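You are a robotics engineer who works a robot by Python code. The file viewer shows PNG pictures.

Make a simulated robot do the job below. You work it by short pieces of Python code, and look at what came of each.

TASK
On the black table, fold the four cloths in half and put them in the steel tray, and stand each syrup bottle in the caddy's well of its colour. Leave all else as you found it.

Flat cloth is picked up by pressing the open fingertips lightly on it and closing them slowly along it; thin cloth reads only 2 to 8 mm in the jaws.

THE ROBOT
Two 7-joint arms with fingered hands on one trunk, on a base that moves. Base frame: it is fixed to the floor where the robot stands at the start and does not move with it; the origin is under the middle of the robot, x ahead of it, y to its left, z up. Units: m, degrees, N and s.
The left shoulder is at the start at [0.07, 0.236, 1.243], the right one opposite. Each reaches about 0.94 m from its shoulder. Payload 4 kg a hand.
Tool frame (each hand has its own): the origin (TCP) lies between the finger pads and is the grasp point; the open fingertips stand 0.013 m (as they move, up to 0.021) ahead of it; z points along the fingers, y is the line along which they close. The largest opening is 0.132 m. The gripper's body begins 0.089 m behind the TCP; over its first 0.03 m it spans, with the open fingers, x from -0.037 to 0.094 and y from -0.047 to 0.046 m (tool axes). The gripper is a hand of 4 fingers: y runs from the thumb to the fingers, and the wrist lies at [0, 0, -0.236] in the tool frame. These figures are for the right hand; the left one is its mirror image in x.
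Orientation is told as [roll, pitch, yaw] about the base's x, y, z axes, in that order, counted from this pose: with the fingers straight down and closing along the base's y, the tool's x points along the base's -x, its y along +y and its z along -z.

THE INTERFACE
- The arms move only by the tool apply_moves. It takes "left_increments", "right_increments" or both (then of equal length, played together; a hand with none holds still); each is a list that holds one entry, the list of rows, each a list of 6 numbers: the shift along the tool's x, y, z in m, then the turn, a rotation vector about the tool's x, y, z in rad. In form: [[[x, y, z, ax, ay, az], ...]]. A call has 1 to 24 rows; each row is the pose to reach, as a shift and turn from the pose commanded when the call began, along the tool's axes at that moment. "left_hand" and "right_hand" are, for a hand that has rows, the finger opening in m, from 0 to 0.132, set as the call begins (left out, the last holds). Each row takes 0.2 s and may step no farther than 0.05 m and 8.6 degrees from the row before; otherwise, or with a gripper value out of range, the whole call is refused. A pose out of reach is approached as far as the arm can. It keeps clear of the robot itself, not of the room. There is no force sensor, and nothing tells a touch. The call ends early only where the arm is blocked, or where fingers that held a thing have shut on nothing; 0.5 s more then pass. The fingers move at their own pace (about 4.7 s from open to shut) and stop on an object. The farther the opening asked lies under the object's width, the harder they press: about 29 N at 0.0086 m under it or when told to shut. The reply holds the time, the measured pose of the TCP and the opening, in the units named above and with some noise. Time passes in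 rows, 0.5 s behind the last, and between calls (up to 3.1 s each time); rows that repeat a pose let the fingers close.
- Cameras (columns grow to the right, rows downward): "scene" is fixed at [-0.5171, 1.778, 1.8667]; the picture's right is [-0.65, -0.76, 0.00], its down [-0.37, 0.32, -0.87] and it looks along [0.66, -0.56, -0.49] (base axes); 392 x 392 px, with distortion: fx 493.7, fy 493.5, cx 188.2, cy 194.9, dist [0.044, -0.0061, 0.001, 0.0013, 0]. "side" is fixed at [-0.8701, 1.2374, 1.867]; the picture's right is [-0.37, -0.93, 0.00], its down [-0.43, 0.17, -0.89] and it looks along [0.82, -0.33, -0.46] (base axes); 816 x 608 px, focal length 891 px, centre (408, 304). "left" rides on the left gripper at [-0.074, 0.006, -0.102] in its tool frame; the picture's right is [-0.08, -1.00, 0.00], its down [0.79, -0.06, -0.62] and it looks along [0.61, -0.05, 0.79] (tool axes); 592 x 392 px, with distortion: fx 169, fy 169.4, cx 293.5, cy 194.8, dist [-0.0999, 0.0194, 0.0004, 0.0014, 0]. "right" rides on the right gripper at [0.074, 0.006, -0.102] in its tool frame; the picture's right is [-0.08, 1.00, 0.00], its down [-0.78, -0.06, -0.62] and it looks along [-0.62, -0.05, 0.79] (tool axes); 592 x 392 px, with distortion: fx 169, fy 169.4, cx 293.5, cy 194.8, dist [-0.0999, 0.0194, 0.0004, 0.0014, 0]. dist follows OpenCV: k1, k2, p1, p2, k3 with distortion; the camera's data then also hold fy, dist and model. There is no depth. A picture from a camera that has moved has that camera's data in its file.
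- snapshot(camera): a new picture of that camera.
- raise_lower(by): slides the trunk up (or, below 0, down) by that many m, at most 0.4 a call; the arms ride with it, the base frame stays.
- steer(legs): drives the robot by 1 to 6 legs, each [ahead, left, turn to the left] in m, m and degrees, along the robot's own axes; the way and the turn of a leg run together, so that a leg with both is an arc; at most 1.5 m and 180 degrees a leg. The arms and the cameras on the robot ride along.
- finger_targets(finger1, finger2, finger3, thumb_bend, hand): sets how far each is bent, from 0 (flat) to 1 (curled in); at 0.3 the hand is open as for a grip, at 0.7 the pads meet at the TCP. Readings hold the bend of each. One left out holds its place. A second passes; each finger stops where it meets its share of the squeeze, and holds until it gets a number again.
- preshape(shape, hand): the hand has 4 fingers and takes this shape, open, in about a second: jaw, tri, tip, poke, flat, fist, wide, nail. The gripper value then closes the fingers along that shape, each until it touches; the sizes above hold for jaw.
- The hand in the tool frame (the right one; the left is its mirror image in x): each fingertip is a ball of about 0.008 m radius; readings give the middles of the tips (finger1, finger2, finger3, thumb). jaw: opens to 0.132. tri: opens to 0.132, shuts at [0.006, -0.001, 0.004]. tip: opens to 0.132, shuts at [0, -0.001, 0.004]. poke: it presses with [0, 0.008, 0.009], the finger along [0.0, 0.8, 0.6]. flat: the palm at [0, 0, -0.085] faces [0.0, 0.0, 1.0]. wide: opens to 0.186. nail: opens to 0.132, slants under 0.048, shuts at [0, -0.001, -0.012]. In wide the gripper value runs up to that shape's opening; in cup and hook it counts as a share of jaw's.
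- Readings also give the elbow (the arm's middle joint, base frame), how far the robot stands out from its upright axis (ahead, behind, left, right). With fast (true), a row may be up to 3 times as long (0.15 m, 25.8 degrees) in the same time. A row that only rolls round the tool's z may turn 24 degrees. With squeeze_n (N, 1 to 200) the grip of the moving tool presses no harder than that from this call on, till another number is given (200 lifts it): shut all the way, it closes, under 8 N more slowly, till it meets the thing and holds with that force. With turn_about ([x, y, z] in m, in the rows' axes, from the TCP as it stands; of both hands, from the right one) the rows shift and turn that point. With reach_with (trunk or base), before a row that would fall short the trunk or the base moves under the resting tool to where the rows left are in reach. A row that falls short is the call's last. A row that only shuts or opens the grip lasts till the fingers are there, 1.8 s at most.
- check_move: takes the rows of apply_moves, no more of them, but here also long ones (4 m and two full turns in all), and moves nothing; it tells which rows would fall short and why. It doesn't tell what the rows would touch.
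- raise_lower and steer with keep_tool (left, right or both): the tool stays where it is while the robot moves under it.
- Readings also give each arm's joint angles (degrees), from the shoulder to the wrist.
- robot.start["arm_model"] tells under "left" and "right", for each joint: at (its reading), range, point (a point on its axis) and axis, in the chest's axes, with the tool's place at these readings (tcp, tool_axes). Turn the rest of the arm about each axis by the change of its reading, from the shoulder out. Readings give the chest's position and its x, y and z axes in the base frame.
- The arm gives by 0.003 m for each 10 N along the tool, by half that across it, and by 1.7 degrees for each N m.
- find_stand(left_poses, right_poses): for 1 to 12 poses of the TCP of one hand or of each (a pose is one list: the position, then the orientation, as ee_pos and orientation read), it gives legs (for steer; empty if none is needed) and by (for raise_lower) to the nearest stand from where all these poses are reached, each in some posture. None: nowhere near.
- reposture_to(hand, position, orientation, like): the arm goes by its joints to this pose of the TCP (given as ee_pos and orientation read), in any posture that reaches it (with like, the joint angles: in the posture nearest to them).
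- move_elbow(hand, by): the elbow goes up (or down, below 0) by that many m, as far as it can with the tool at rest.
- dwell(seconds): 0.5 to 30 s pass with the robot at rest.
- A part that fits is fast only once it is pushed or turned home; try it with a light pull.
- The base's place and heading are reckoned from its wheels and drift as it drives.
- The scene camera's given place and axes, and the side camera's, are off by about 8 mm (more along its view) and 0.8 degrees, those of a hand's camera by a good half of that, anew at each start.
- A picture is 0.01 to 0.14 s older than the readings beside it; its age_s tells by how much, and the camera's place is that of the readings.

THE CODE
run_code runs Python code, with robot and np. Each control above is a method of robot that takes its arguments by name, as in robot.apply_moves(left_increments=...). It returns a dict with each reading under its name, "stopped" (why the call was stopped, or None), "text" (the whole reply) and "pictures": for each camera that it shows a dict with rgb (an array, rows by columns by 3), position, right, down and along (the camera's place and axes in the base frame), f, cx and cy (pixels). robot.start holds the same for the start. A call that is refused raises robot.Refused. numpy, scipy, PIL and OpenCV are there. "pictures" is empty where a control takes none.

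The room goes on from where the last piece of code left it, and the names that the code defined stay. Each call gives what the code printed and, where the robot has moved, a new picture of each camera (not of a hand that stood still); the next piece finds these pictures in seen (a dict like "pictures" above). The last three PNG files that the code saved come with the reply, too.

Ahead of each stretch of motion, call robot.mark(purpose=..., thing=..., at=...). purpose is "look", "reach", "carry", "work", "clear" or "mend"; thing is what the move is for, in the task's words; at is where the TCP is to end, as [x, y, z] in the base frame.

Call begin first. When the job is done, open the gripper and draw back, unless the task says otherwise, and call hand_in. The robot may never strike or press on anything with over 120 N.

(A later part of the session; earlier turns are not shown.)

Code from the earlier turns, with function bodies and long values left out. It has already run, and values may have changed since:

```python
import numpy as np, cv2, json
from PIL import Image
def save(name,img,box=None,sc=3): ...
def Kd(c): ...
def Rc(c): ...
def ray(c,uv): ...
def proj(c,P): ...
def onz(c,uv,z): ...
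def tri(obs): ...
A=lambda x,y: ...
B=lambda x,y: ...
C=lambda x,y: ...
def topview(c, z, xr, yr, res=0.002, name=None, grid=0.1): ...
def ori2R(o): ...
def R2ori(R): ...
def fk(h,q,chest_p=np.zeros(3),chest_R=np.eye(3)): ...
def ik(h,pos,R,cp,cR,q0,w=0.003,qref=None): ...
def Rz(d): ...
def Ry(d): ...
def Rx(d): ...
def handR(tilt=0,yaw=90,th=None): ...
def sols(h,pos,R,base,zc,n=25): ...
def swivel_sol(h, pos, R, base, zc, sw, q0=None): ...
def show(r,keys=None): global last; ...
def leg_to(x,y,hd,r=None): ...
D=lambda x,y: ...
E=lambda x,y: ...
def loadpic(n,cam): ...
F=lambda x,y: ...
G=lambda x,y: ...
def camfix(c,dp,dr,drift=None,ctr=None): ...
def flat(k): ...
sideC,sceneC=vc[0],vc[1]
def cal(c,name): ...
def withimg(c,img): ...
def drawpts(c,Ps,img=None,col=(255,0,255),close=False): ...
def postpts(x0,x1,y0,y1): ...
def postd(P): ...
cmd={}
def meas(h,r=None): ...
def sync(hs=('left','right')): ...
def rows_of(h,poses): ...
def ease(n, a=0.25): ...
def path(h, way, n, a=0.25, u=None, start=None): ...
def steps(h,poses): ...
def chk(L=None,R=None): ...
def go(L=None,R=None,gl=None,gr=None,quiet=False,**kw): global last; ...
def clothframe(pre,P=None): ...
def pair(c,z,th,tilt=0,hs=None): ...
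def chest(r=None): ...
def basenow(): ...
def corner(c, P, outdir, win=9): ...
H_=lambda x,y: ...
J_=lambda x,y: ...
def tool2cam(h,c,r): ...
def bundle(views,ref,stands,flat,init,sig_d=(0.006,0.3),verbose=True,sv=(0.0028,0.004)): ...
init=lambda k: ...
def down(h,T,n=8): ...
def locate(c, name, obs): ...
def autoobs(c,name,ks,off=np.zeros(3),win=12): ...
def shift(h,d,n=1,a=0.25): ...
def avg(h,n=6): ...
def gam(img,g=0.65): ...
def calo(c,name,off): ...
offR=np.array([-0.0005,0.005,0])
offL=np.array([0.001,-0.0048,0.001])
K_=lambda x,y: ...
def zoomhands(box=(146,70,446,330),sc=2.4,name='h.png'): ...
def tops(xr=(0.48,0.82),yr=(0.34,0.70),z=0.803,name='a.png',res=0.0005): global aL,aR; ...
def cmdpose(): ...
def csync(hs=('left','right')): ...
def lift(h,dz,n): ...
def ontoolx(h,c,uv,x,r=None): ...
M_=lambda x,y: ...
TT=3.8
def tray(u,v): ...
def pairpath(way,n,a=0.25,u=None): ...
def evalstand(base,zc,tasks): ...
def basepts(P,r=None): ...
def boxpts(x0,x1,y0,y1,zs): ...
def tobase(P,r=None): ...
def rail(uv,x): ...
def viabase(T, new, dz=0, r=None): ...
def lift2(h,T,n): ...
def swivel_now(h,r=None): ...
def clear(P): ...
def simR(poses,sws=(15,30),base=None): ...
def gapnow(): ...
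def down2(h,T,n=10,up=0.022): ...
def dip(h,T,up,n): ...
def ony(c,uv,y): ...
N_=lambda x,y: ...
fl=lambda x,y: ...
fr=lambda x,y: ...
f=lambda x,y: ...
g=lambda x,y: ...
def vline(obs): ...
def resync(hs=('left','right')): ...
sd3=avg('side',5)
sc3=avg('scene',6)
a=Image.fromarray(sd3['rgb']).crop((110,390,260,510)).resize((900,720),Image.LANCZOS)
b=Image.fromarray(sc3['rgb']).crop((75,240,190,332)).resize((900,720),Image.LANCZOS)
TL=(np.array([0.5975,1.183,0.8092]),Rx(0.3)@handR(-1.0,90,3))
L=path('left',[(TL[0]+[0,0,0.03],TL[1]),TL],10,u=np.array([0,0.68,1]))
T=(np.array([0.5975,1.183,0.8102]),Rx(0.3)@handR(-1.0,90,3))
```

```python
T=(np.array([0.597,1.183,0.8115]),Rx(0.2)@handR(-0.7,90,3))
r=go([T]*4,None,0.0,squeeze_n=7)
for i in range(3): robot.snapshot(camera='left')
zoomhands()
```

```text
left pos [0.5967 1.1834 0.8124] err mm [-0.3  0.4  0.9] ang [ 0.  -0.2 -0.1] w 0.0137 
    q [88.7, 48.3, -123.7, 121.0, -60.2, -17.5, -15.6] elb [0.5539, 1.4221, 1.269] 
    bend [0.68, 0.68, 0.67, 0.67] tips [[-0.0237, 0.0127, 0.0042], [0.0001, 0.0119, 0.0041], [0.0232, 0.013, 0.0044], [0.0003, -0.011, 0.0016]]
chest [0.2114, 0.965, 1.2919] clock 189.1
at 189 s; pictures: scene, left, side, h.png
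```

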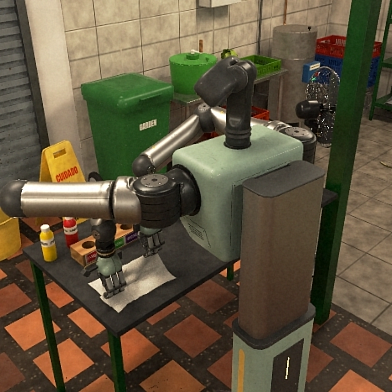

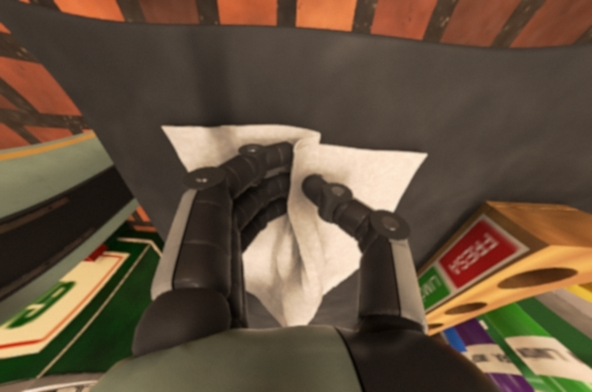

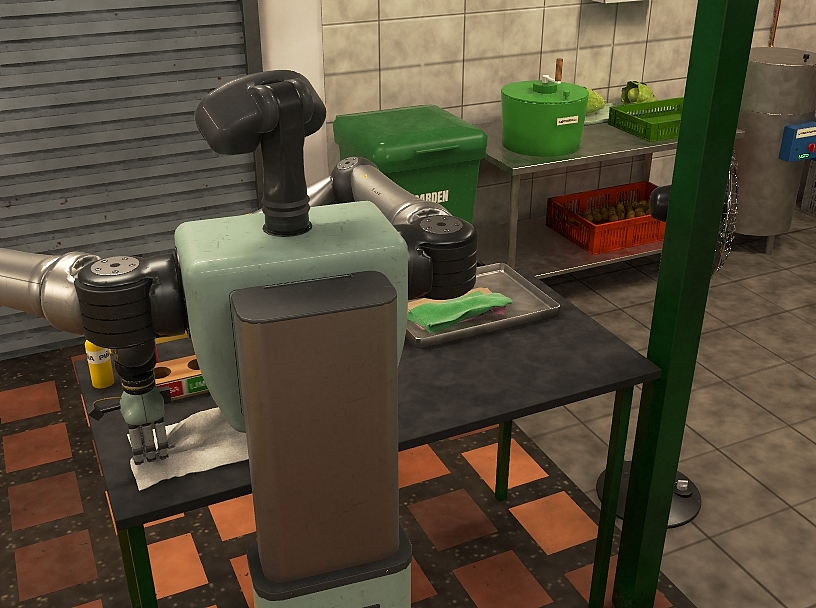

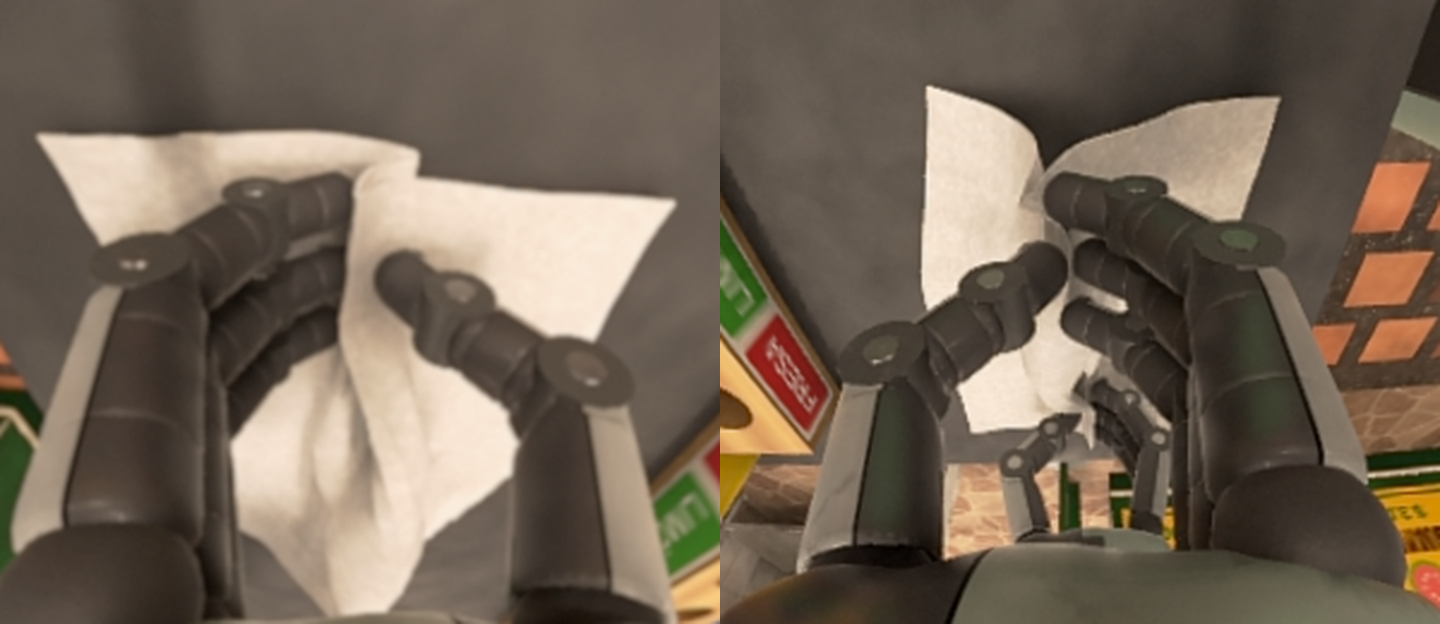

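```python
HS=0.092
robot.mark(purpose='work',thing='white cloth',at=[0.612,1.03,0.975])
A=pair((0.608,1.095),0.895,6.5,0);B=pair((0.609,1.085),0.95,7.5,0);C=pair((0.612,1.03),0.975,14,0)
u=np.array([0,0.12,0.42,0.68,1])
pl,Rl=cmd['left']
L=path('left',[(pl+[0,0,0.018],Rl),A[0],B[0],C[0]],13,a=0.25,u=u)
R=path('right',[cmd['right'],A[1],B[1],C[1]],13,a=0.25,u=u)
print(steps('left',L),steps('right',R))
r=go(L,R)
zoomhands(box=(96,20,496,392),sc=1.8)
```

```text
(np.float64(0.0231), np.float64(1.94)) (np.float64(0.0241), np.float64(1.94))
left pos [0.5898 1.1191 0.9755] err mm [ 0.1 -0.2  0.5] ang [ 0.2  0.  -0.1] w 0.0015 
    q [111.0, 40.9, -115.2, 135.7, -71.3, 3.1, 19.0] elb [0.568, 1.385, 1.3812] 
    bend [0.71, 0.69, 0.71, 0.7] tips [[-0.0229, 0.0063, 0.0042], [-0.0001, 0.0098, 0.0064], [0.0229, 0.0072, 0.0042], [0.0002, -0.0084, 0.0022]]
right pos [0.6343 0.9409 0.9758] err mm [0.  0.2 0.8] ang [-0.   0.2 -0.1] w 0.0 
    q [108.8, 9.5, -111.4, 110.7, -66.7, 11.1, -7.1] elb [0.5941, 0.6771, 1.3941] 
    bend [0.72, 0.68, 0.72, 0.71] tips [[0.0228, 0.0039, 0.0037], [-0.0003, 0.0096, 0.0058], [-0.023, 0.0044, 0.0045], [-0.0002, -0.0079, 0.0018]]
chest [0.2115, 0.9642, 1.2924] clock 192.2
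at 193 s; pictures: scene, right, left, side, h.png
```

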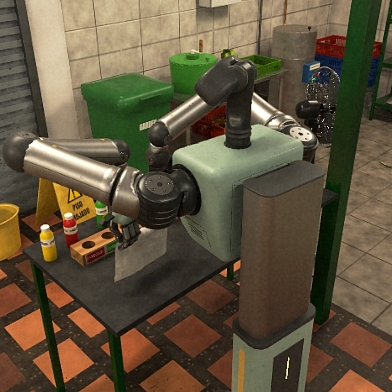

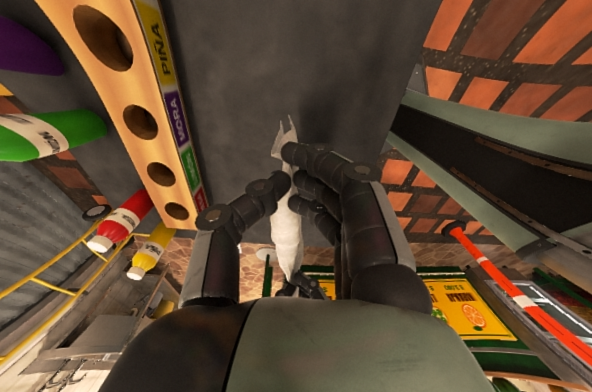

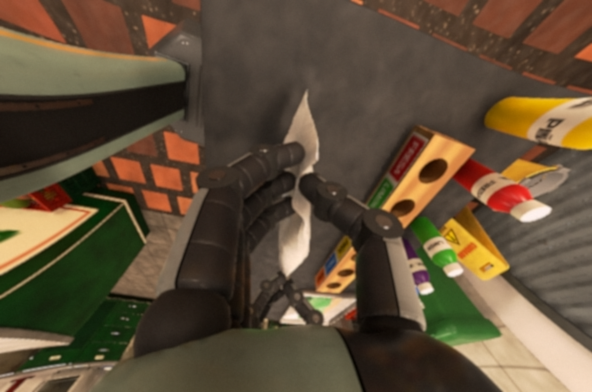

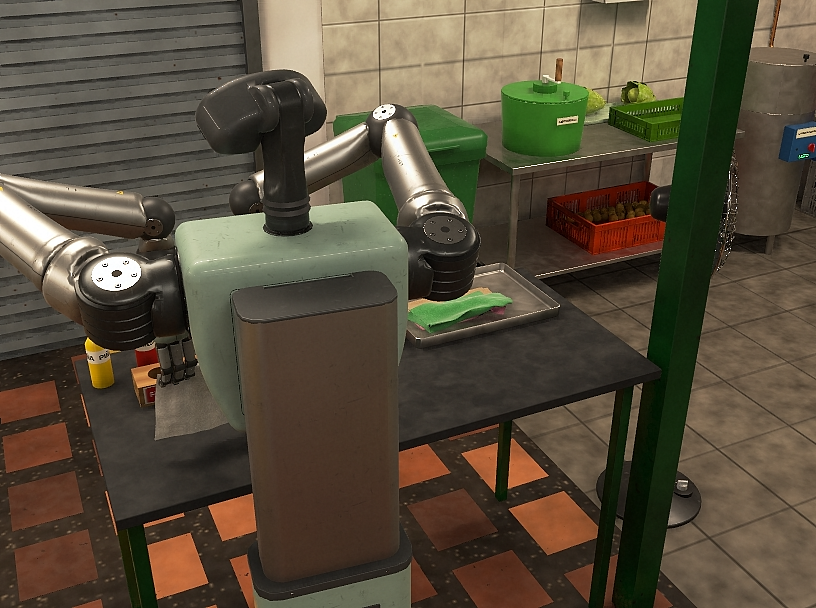

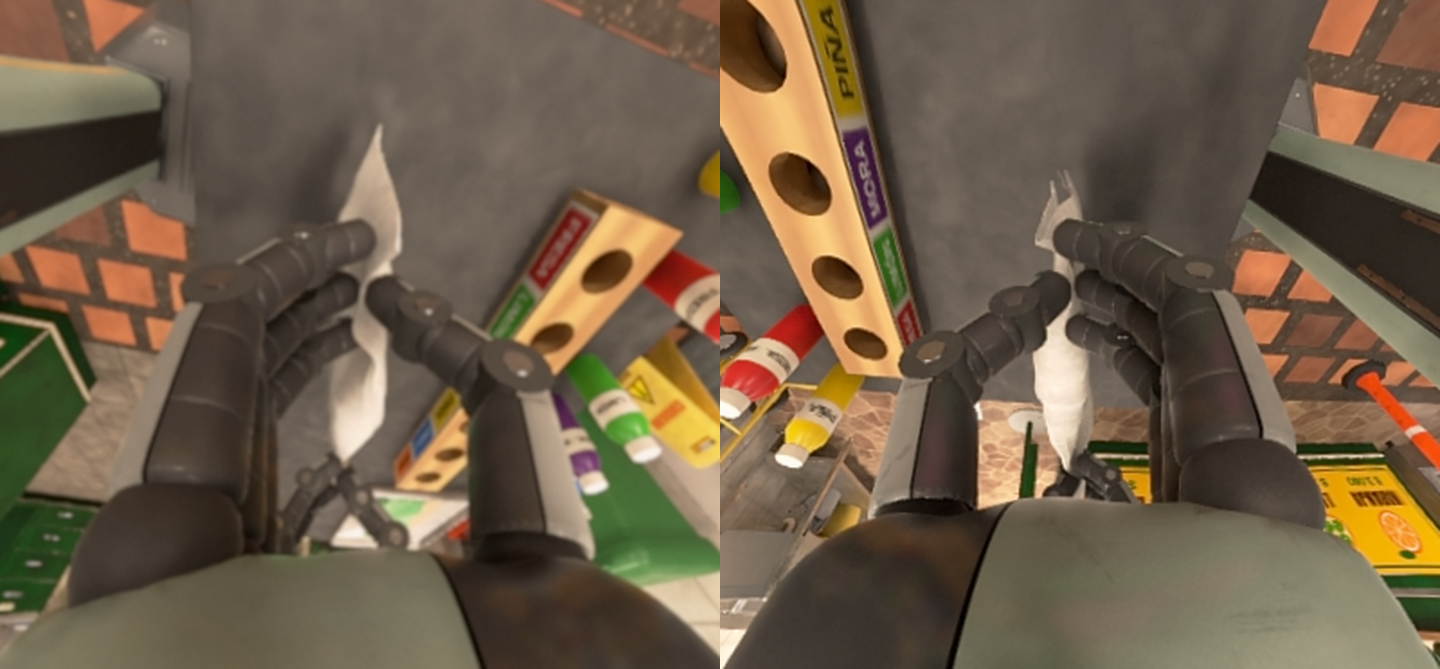

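```python
wB_L=avg('left',6);wB_R=avg('right',6);sd4=avg('side',5);sc4=avg('scene',6)
a=Image.fromarray(gam(sd4['rgb'],0.8)).crop((130,340,260,460)).resize((780,720),Image.LANCZOS)
b=Image.fromarray(gam(sc4['rgb'],0.8)).crop((100,210,180,290)).resize((720,720),Image.LANCZOS)
Image.fromarray(np.hstack([np.array(a),np.array(b)])).save('b.png')
def onplane(c,uv,p0,n):
    o,v=ray(c,uv);return o+v*((p0-o)@n)/(v@n)
n=Rz(14)@np.array([1,0,0.]);p0=np.array([0.612,1.03,0.975])
print(onplane(sideC,(155,439),p0,n),onplane(sceneC,(114,281),p0,n),onplane(sceneC,(166,252),p0,n),onplane(sceneC,(167,228),p0,n))
```

```text
[0.5785 1.1643 0.8569] [0.5759 1.1748 0.8648] [0.6396 0.9192 0.8204] [0.6423 0.9086 0.9177]
at 193 s; pictures: b.png
```

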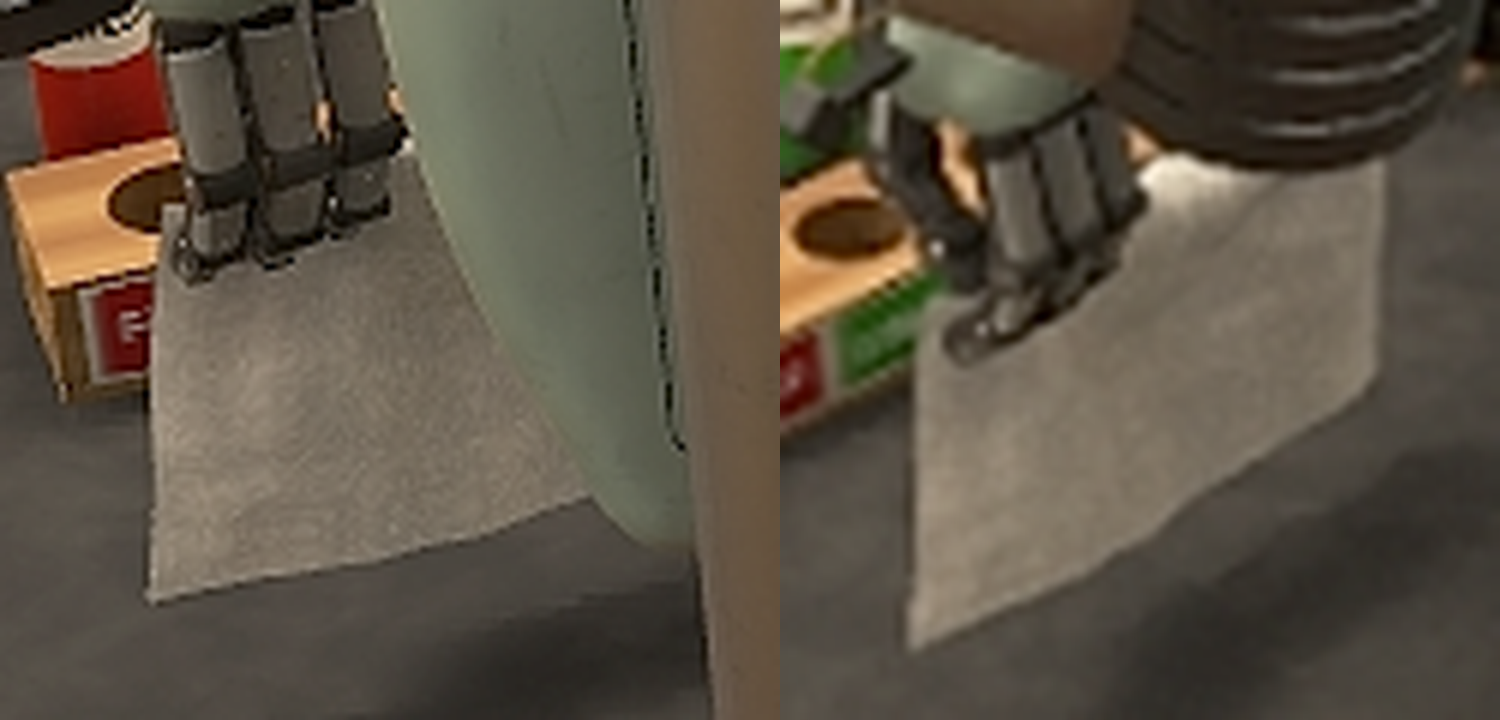

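```python
a=Image.fromarray(gam(wB_L['rgb'],0.7)).crop((255,75,345,195)).resize((720,960),Image.LANCZOS)
b=Image.fromarray(gam(wB_R['rgb'],0.7)).crop((245,95,335,215)).resize((720,960),Image.LANCZOS)
Image.fromarray(np.hstack([np.array(a),np.array(b)])).save('b.png')
```

```text
at 193 s; pictures: b.png
```

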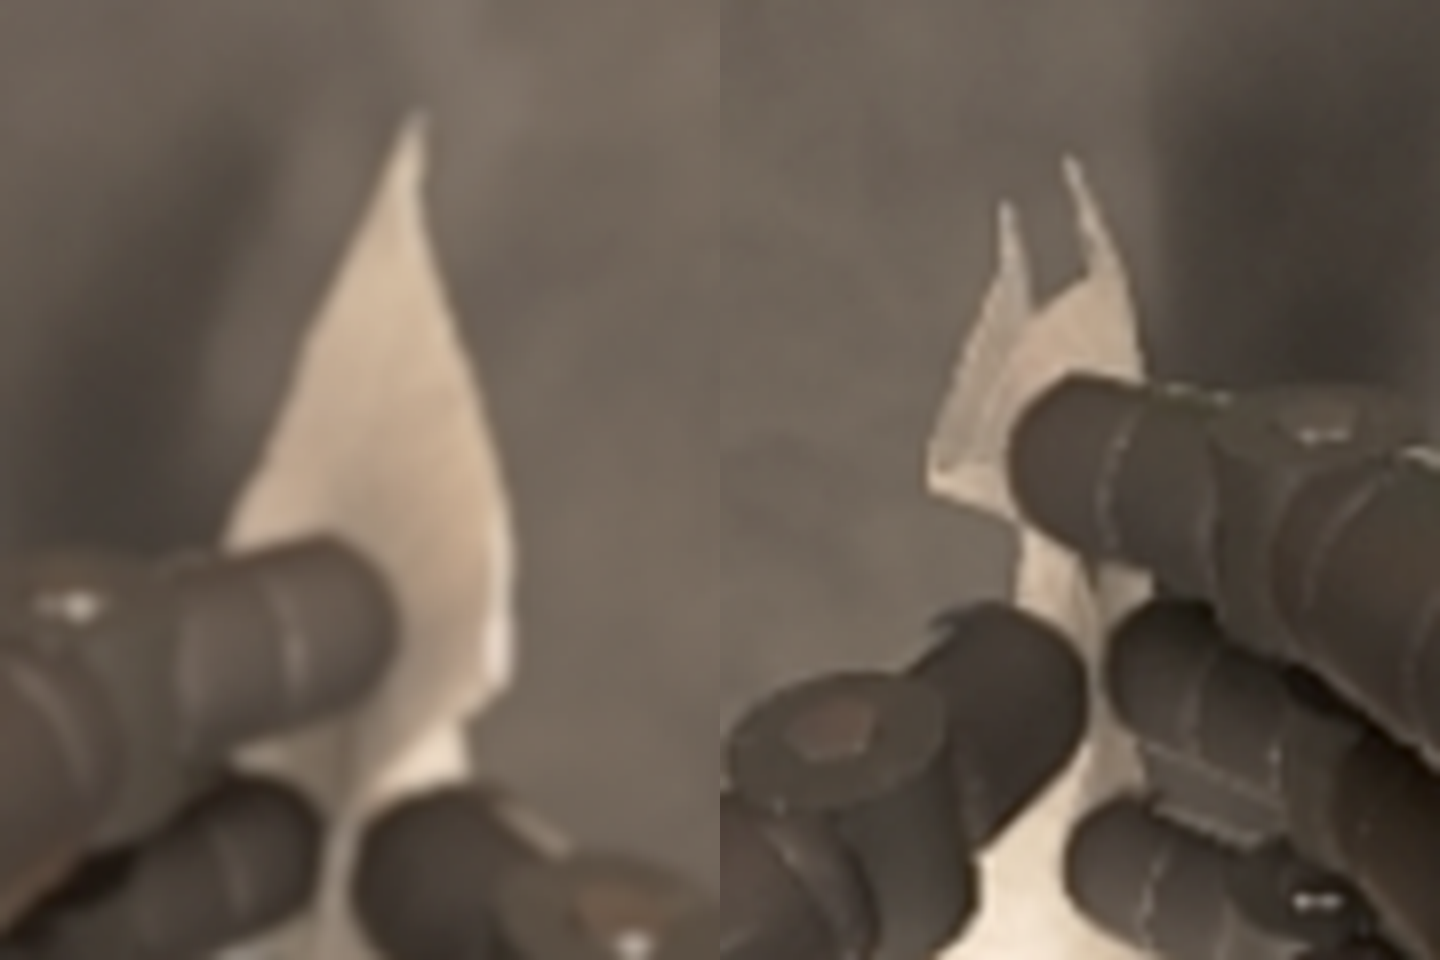

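```python
cL=calo(wB_L,'left',offL);cR=calo(wB_R,'right',offR)
nr=(245+(1070-720)/8-0.5,95+153/8-0.5);frr=(245+(1005-720)/8-0.5,95+200/8-0.5);nl=(255+417/8-0.5,75+110/8-0.5)
sn=(100+(1378-780)/9-0.5,210+378/9-0.5);sl=(100+(910-780)/9-0.5,210+652/9-0.5)
print(tri([(cR,nr),(sceneC,sn)]),tri([(cR,frr),(sceneC,sn)]))
print(tri([(cL,nl),(sceneC,sl)]),tri([(cL,nl),(sideC,(130+147/6-0.5,340+604/6-0.5))]))
for z in(0.84,0.85,0.86,0.87): print(z,onz(cR,nr,z),onz(cR,frr,z))
```

```text
(array([0.6368, 0.9262, 0.8282]), np.float64(0.003934291738570621)) (array([0.6422, 0.9305, 0.8293]), np.float64(0.010891463702094336))
(array([0.5869, 1.1675, 0.8505]), np.float64(0.001728530759460816)) (array([0.5861, 1.166 , 0.8494]), np.float64(0.00013153802075455826))
0.84 [0.6396 0.9266 0.84  ] [0.6495 0.936  0.84  ]
0.85 [0.6398 0.9244 0.85  ] [0.6492 0.9334 0.85  ]
0.86 [0.6399 0.9223 0.86  ] [0.6489 0.9309 0.86  ]
0.87 [0.64   0.9201 0.87  ] [0.6486 0.9283 0.87  ]
at 193 s; pictures: none, as the robot has not moved
```

```python
robot.mark(purpose='carry',thing='white cloth',at=[0.775,0.57,0.975])
lg=leg_to(0.385,0.698,-30.5);print(lg)
r=robot.steer(legs=[lg]);show(r);sync();print(gapnow())
wC_L=avg('left',6);wC_R=avg('right',6);sc5=avg('scene',6)
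tops(xr=(0.76,1.14),yr=(0.12,0.60),z=0.826,res=0.0007)
save('b.png',gam(sc5['rgb'],0.8),(150,130,270,230),8)
```

```text
[0.24777289967132812, -0.20268809553439585, -27.3]
clock 195.7
left_ee_pos [0.7958, 0.6623, 0.9754]
left_orientation [0.1, -0.2, 76.8]
left_grip_width 0.0015
left_joint angles [111.0, 41.0, -115.2, 135.7, -71.3, 3.1, 18.9]
left_elbow [0.898, 0.91, 1.3811]
right_ee_pos [0.7542, 0.4833, 0.9753]
right_orientation [0.2, 0.0, 76.7]
right_grip_width 0.0
right_joint angles [108.8, 9.5, -111.4, 110.6, -66.7, 11.1, -7.1]
right_elbow [0.598, 0.268, 1.3939]
robot x, y, heading [0.3867, 0.697, -30.1]
chest position [0.3883, 0.6964, 1.2921]
0.16468104238077266
at 197 s; pictures: scene, right, left, side, a.png, b.png
```

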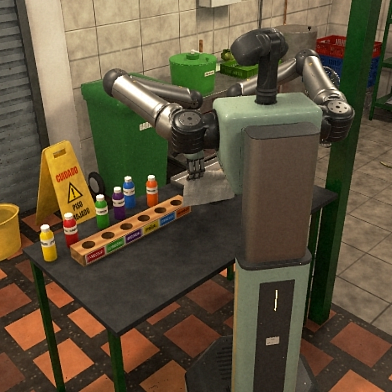

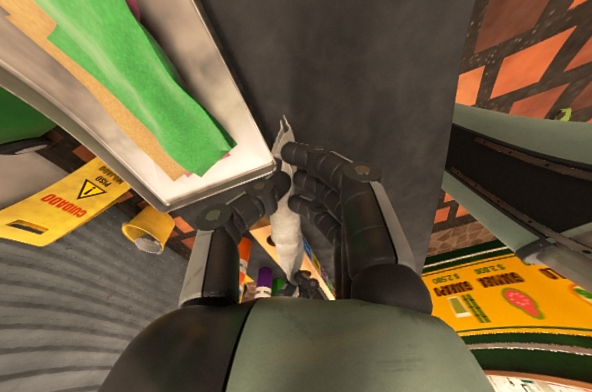

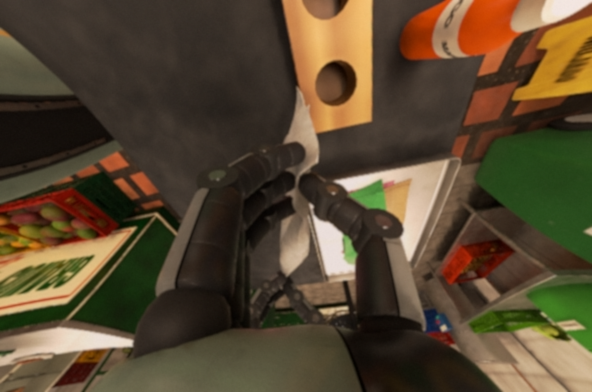

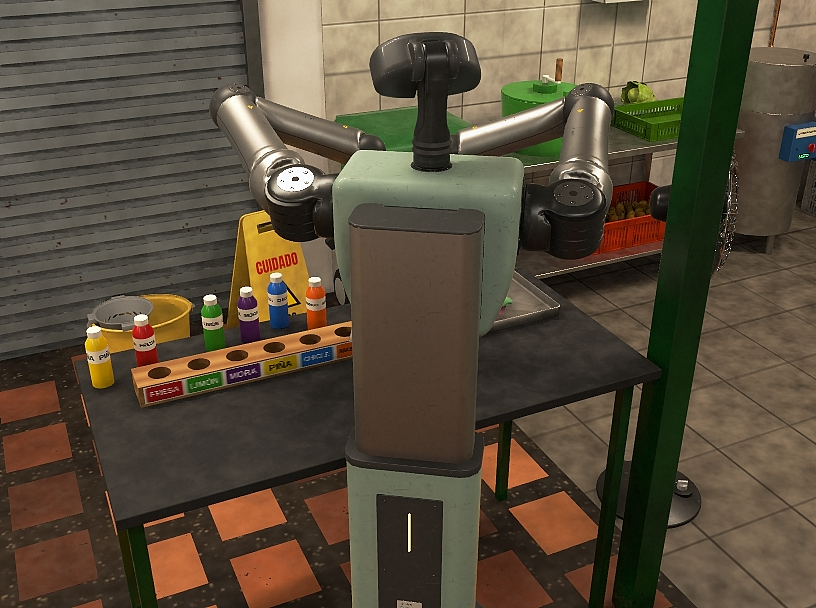

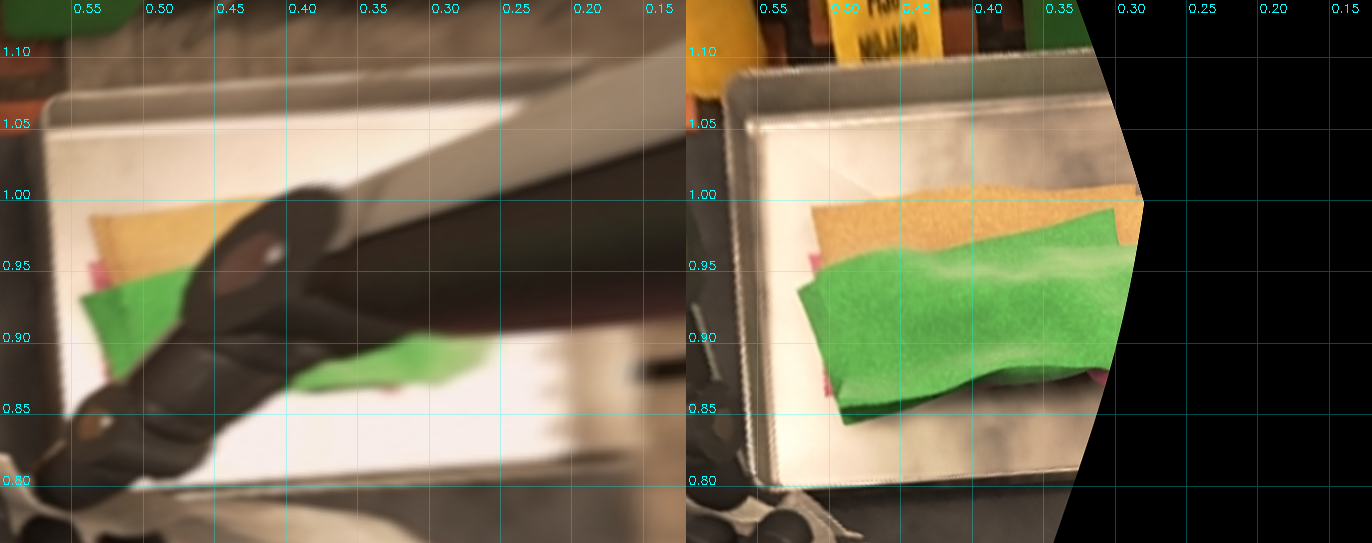

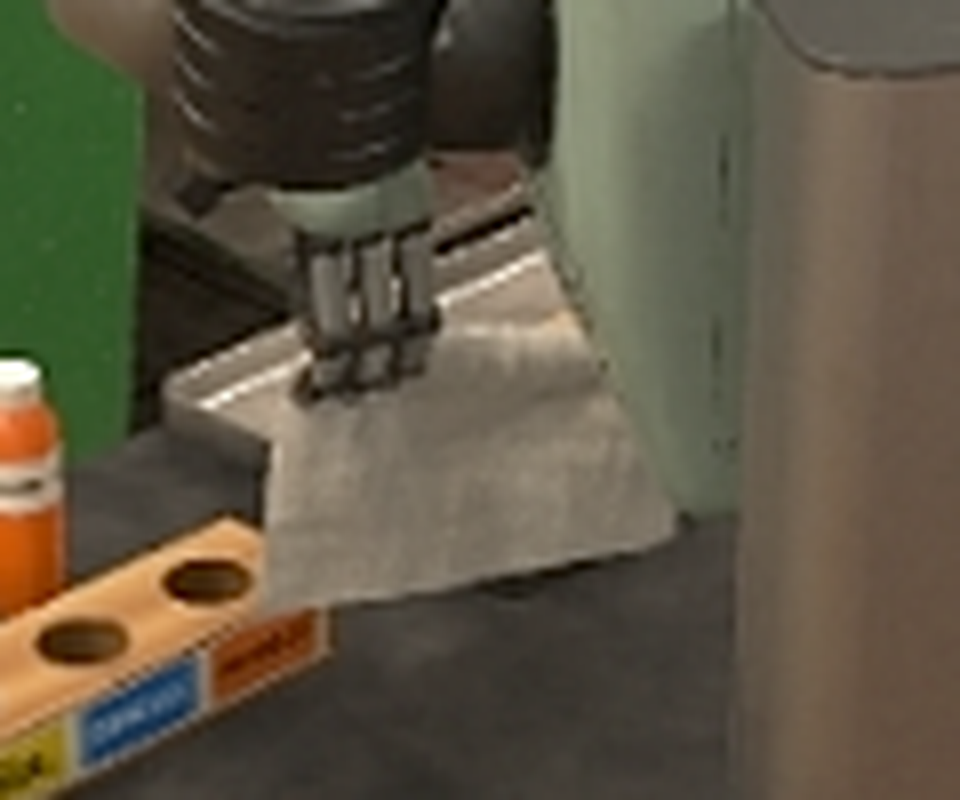

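```python
cL=calo(wC_L,'left',offL);cR=calo(wC_R,'right',offR)
a=Image.fromarray(gam(wC_L['rgb'],0.7)).crop((255,75,345,195)).resize((720,960),Image.LANCZOS)
b=Image.fromarray(gam(wC_R['rgb'],0.7)).crop((245,95,335,215)).resize((720,960),Image.LANCZOS)
Image.fromarray(np.hstack([np.array(a),np.array(b)])).save('b.png')
print(tri([(cL,(298,87)),(sceneC,(150+260/8-.5,130+608/8-.5))]),tri([(cR,(284,114)),(sceneC,(150+678/8-.5,130+533/8-.5))]))
V0=0.02
way=[((0.80,0.50),0.995,-5,6),(tray(0.0,V0+0.01),1.0,TT,24),(tray(0.135,V0),0.985,TT,42),(tray(0.19,V0),0.958,TT,46),(tray(0.183,V0),0.912,TT,46),(tray(0.11,V0),0.899,TT,44)]
L,R=pairpath(way,23)
chk(L,R);simR(R[::3])
```

```text
(array([0.8052, 0.7092, 0.8585]), np.float64(0.0004477427594414781)) (array([0.754 , 0.4678, 0.8344]), np.float64(0.0025899375246867078))
left 23 (np.float64(0.0372), np.float64(4.16))
right 23 (np.float64(0.0372), np.float64(4.16))
every row is in reach
left fingertips at the last pose, as now bent (base frame): [[1.05, 0.502, 0.893], [1.05, 0.479, 0.888], [1.053, 0.456, 0.892], [1.06, 0.48, 0.904]]
right fingertips at the last pose, as now bent (base frame): [[1.067, 0.273, 0.894], [1.062, 0.296, 0.888], [1.064, 0.319, 0.894], [1.072, 0.296, 0.903]]
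[0.757 0.476 0.977]  | sw15 gap 0.148 elb [0.6  0.25 1.35] e0.000 | sw30 gap 0.170 elb [0.6  0.27 1.41] e0.000
[0.78  0.425 0.992]  | sw15 gap 0.119 elb [0.57 0.22 1.36] e0.000 | sw30 gap 0.141 elb [0.57 0.24 1.42] e0.000
[0.846 0.352 0.998]  | sw15 gap 0.094 elb [0.55 0.19 1.35] e0.000 | sw30 gap 0.115 elb [0.55 0.21 1.41] e0.000
[0.936 0.3   1.   ]  | sw15 gap 0.099 elb [0.56 0.2  1.34] e0.000 | sw30 gap 0.115 elb [0.56 0.21 1.38] e0.000
[1.029 0.297 0.995]  | sw15 gap 0.123 elb [0.58 0.22 1.31] e0.000 | sw30 gap 0.136 elb [0.59 0.24 1.35] e0.000
[1.127 0.299 0.974]  | sw15 gap 0.193 elb [0.63 0.29 1.26] e0.000 | sw30 gap 0.197 elb [0.64 0.3  1.28] e0.000
[1.132 0.3   0.907]  | sw15 gap 0.227 elb [0.64 0.32 1.21] e0.000 | sw30 gap 0.226 elb [0.64 0.32 1.22] e0.000
[1.075 0.296 0.899]  | sw15 gap 0.146 elb [0.6  0.25 1.23] e0.000 | sw30 gap 0.154 elb [0.61 0.25 1.26] e0.000
at 197 s; pictures: scene, side, b.png
```

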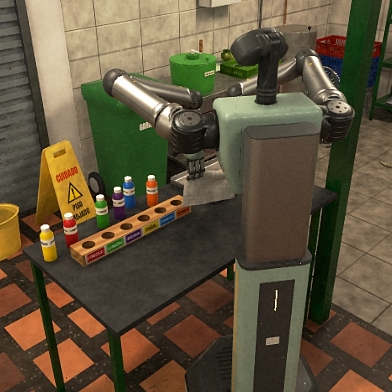

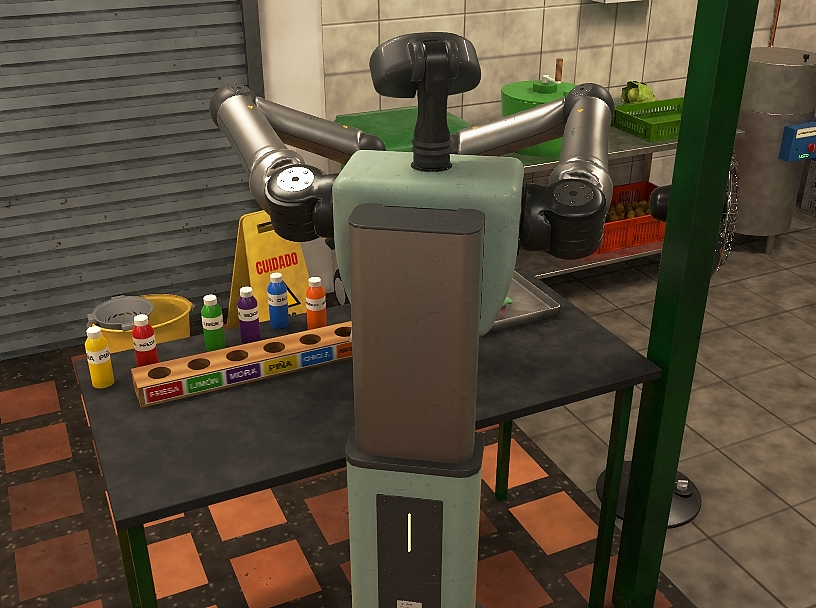

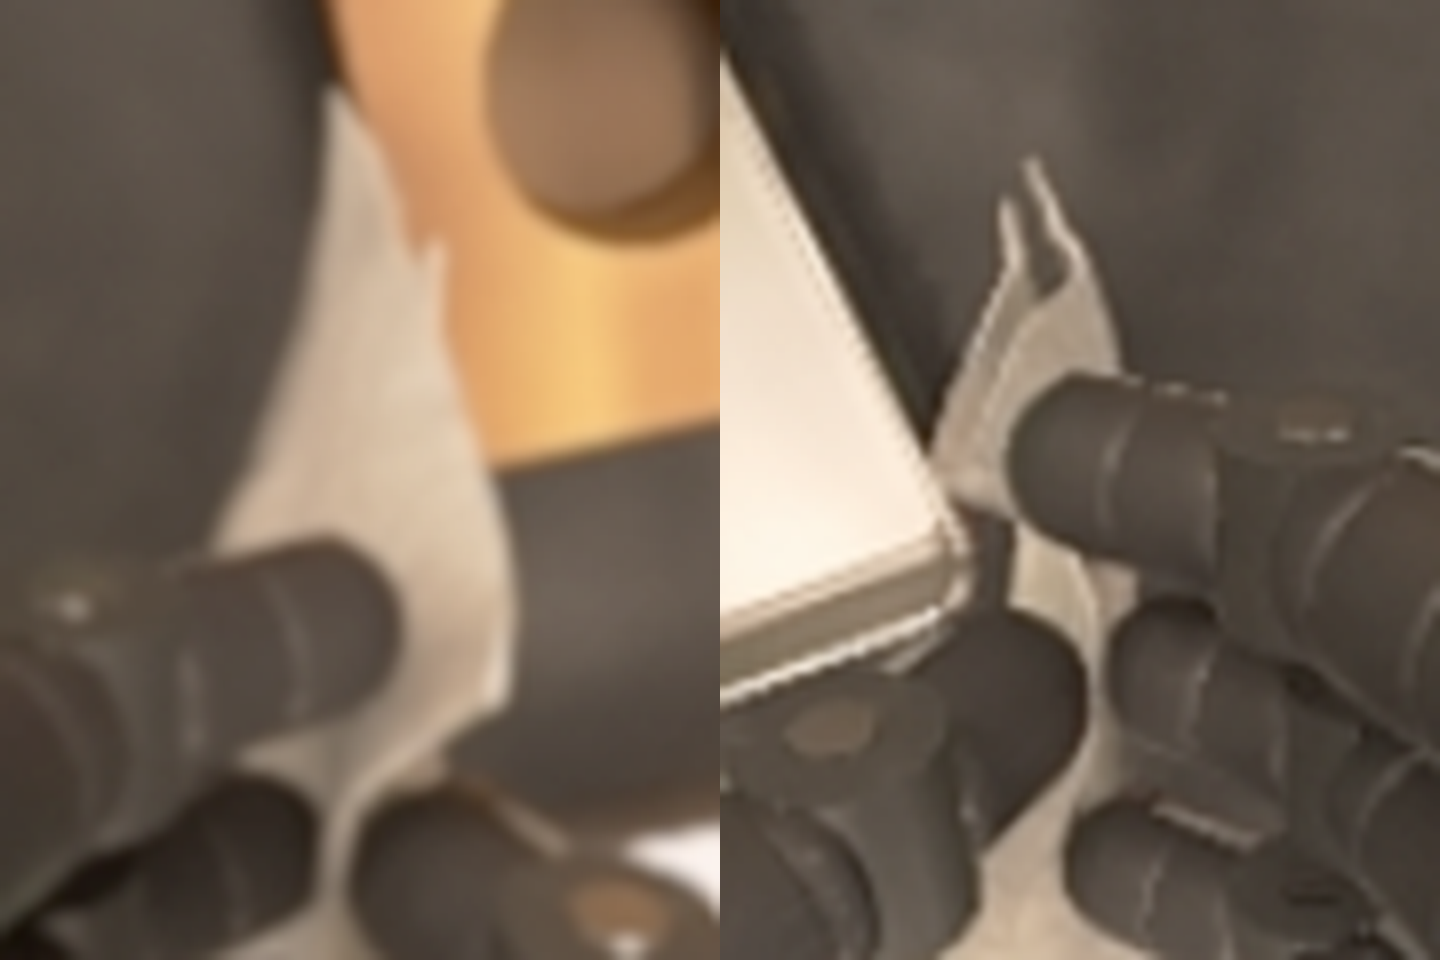

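```python
robot.mark(purpose='carry',thing='white cloth',at=[*map(float,tray(0.11,V0)),0.899])
r=go(L,R)
zoomhands(box=(96,0,496,372),sc=1.8)
```

```text
left pos [1.0534 0.479  0.9   ] err mm [-0.1  0.1  1. ] ang [-0.1 -0.2 -0.1] w 0.0013 
    q [92.2, 6.2, -122.9, 76.9, -72.1, -33.3, 19.9] elb [0.8689, 0.701, 1.288] 
    bend [0.71, 0.69, 0.71, 0.7] tips [[-0.0229, 0.0063, 0.0042], [0.0008, 0.0099, 0.0047], [0.0229, 0.0072, 0.0042], [0.0, -0.0086, 0.0036]]
right pos [1.0653 0.2948 0.8988] err mm [-0.4 -0.5 -0.2] ang [-0.1 -0.1 -0.2] w 0.0 
    q [87.7, 12.5, -122.3, 61.3, -18.3, -3.8, -67.5] elb [0.5971, 0.2439, 1.261] 
    bend [0.72, 0.69, 0.72, 0.71] tips [[0.0228, 0.0039, 0.0037], [-0.0003, 0.0096, 0.0058], [-0.023, 0.0044, 0.0045], [-0.0005, -0.0077, 0.0033]]
chest [0.3889, 0.6958, 1.2915] clock 202.0
at 202 s; pictures: scene, right, left, side, h.png
```

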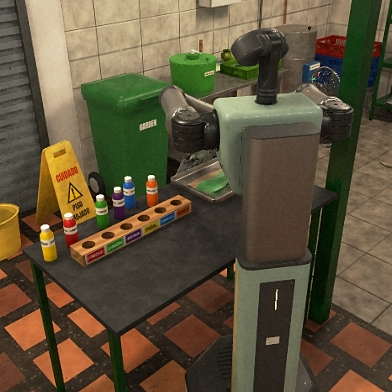

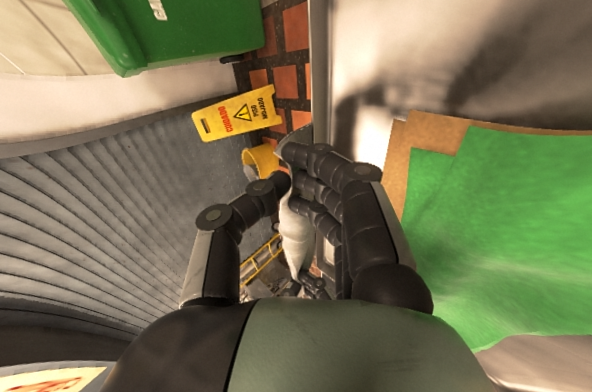

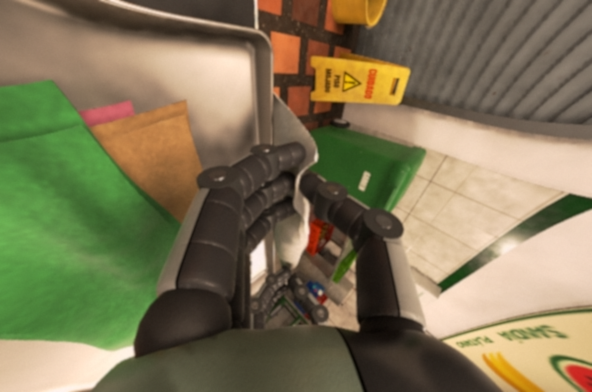

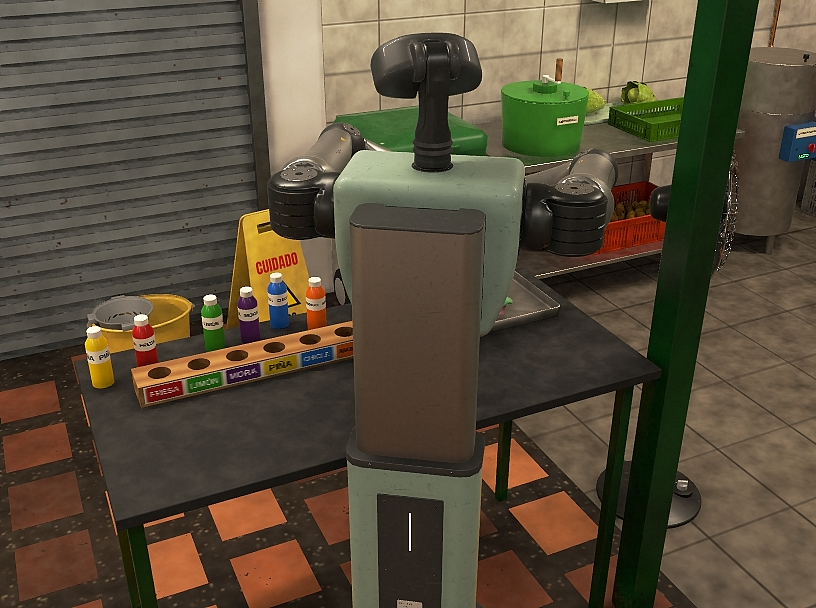

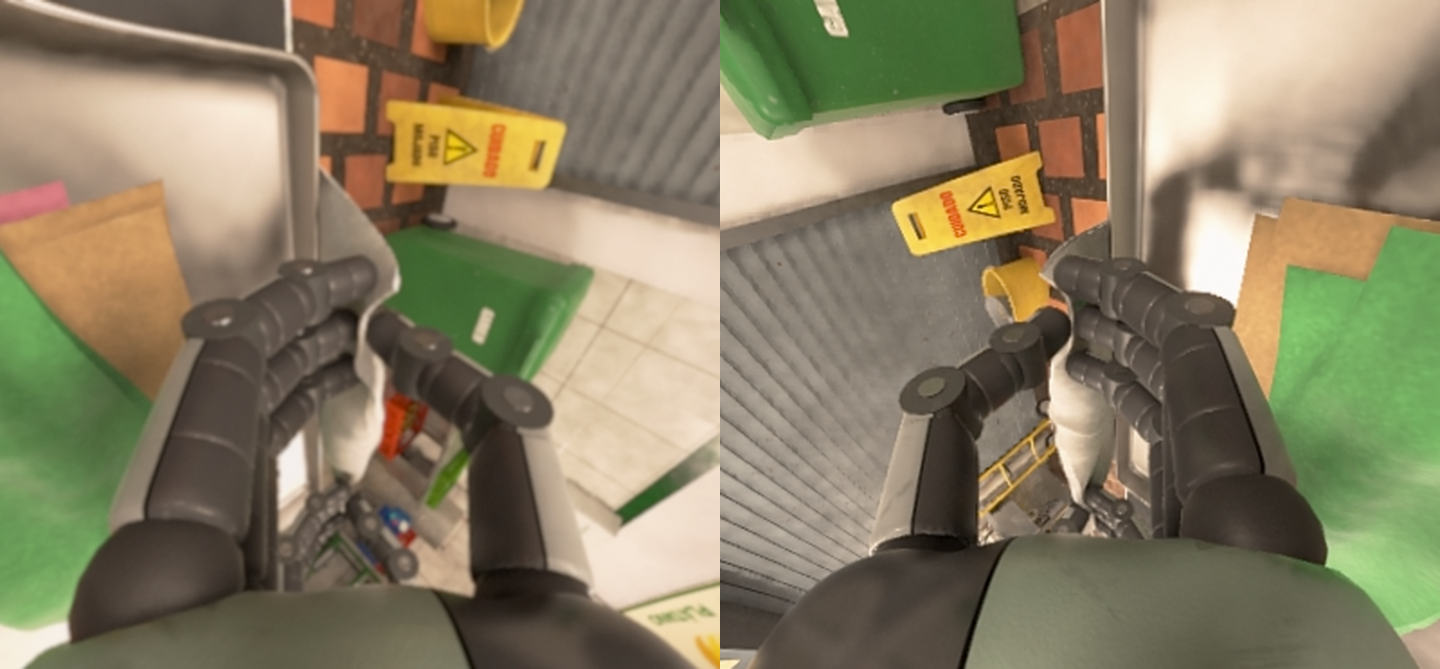

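```python
way=[(tray(0.05,V0),0.884,TT,43),(tray(0.005,V0),0.869,TT,42),(tray(-0.022,V0),0.861,TT,40)]
L,R=pairpath(way,10)
simR(R[::4]+R[-1:])
robot.mark(purpose='carry',thing='white cloth',at=[*map(float,tray(-0.022,V0)),0.861])
r=go(L,R);print(gapnow())
zoomhands(box=(146,40,446,320),sc=2.4)
```

```text
[1.06  0.295 0.898]  | sw15 gap 0.131 elb [0.59 0.23 1.23] e0.000 | sw30 gap 0.140 elb [0.6  0.24 1.26] e0.000
[0.999 0.291 0.882]  | sw15 gap 0.090 elb [0.54 0.19 1.23] e0.000 | sw30 gap 0.101 elb [0.56 0.2  1.27] e0.000
[0.939 0.287 0.862]  | sw15 gap 0.065 elb [0.51 0.16 1.23] e0.000 | sw30 gap 0.074 elb [0.53 0.17 1.27] e0.000
[0.934 0.287 0.861]  | sw15 gap 0.064 elb [0.5  0.16 1.23] e0.000 | sw30 gap 0.072 elb [0.53 0.17 1.27] e0.000
left pos [0.9223 0.4706 0.8616] err mm [0.5 0.5 0.6] ang [ 0.  -0.2 -0.1] w 0.0013 
    q [92.9, -6.1, -129.4, 87.8, -77.1, -26.8, 43.9] elb [0.828, 0.6409, 1.2899] 
    bend [0.71, 0.69, 0.71, 0.7] tips [[-0.0229, 0.0063, 0.0042], [0.0008, 0.0099, 0.0047], [0.0229, 0.0072, 0.0042], [0.0, -0.0086, 0.0036]]
right pos [0.9329 0.2873 0.8614] err mm [-1.1  0.8  0.4] ang [-0.1 -0.   0.1] w 0.0 
    q [88.0, 30.2, -123.0, 88.7, -18.3, -16.5, -71.6] elb [0.5181, 0.171, 1.2641] 
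    bend [0.72, 0.69, 0.72, 0.71] tips [[0.0228, 0.0039, 0.0037], [-0.0003, 0.0096, 0.0058], [-0.023, 0.0044, 0.0045], [-0.0005, -0.0077, 0.0033]]
chest [0.3877, 0.6953, 1.2919] clock 205.2
0.0676255418443732
at 205 s; pictures: scene, right, left, side, h.png
```

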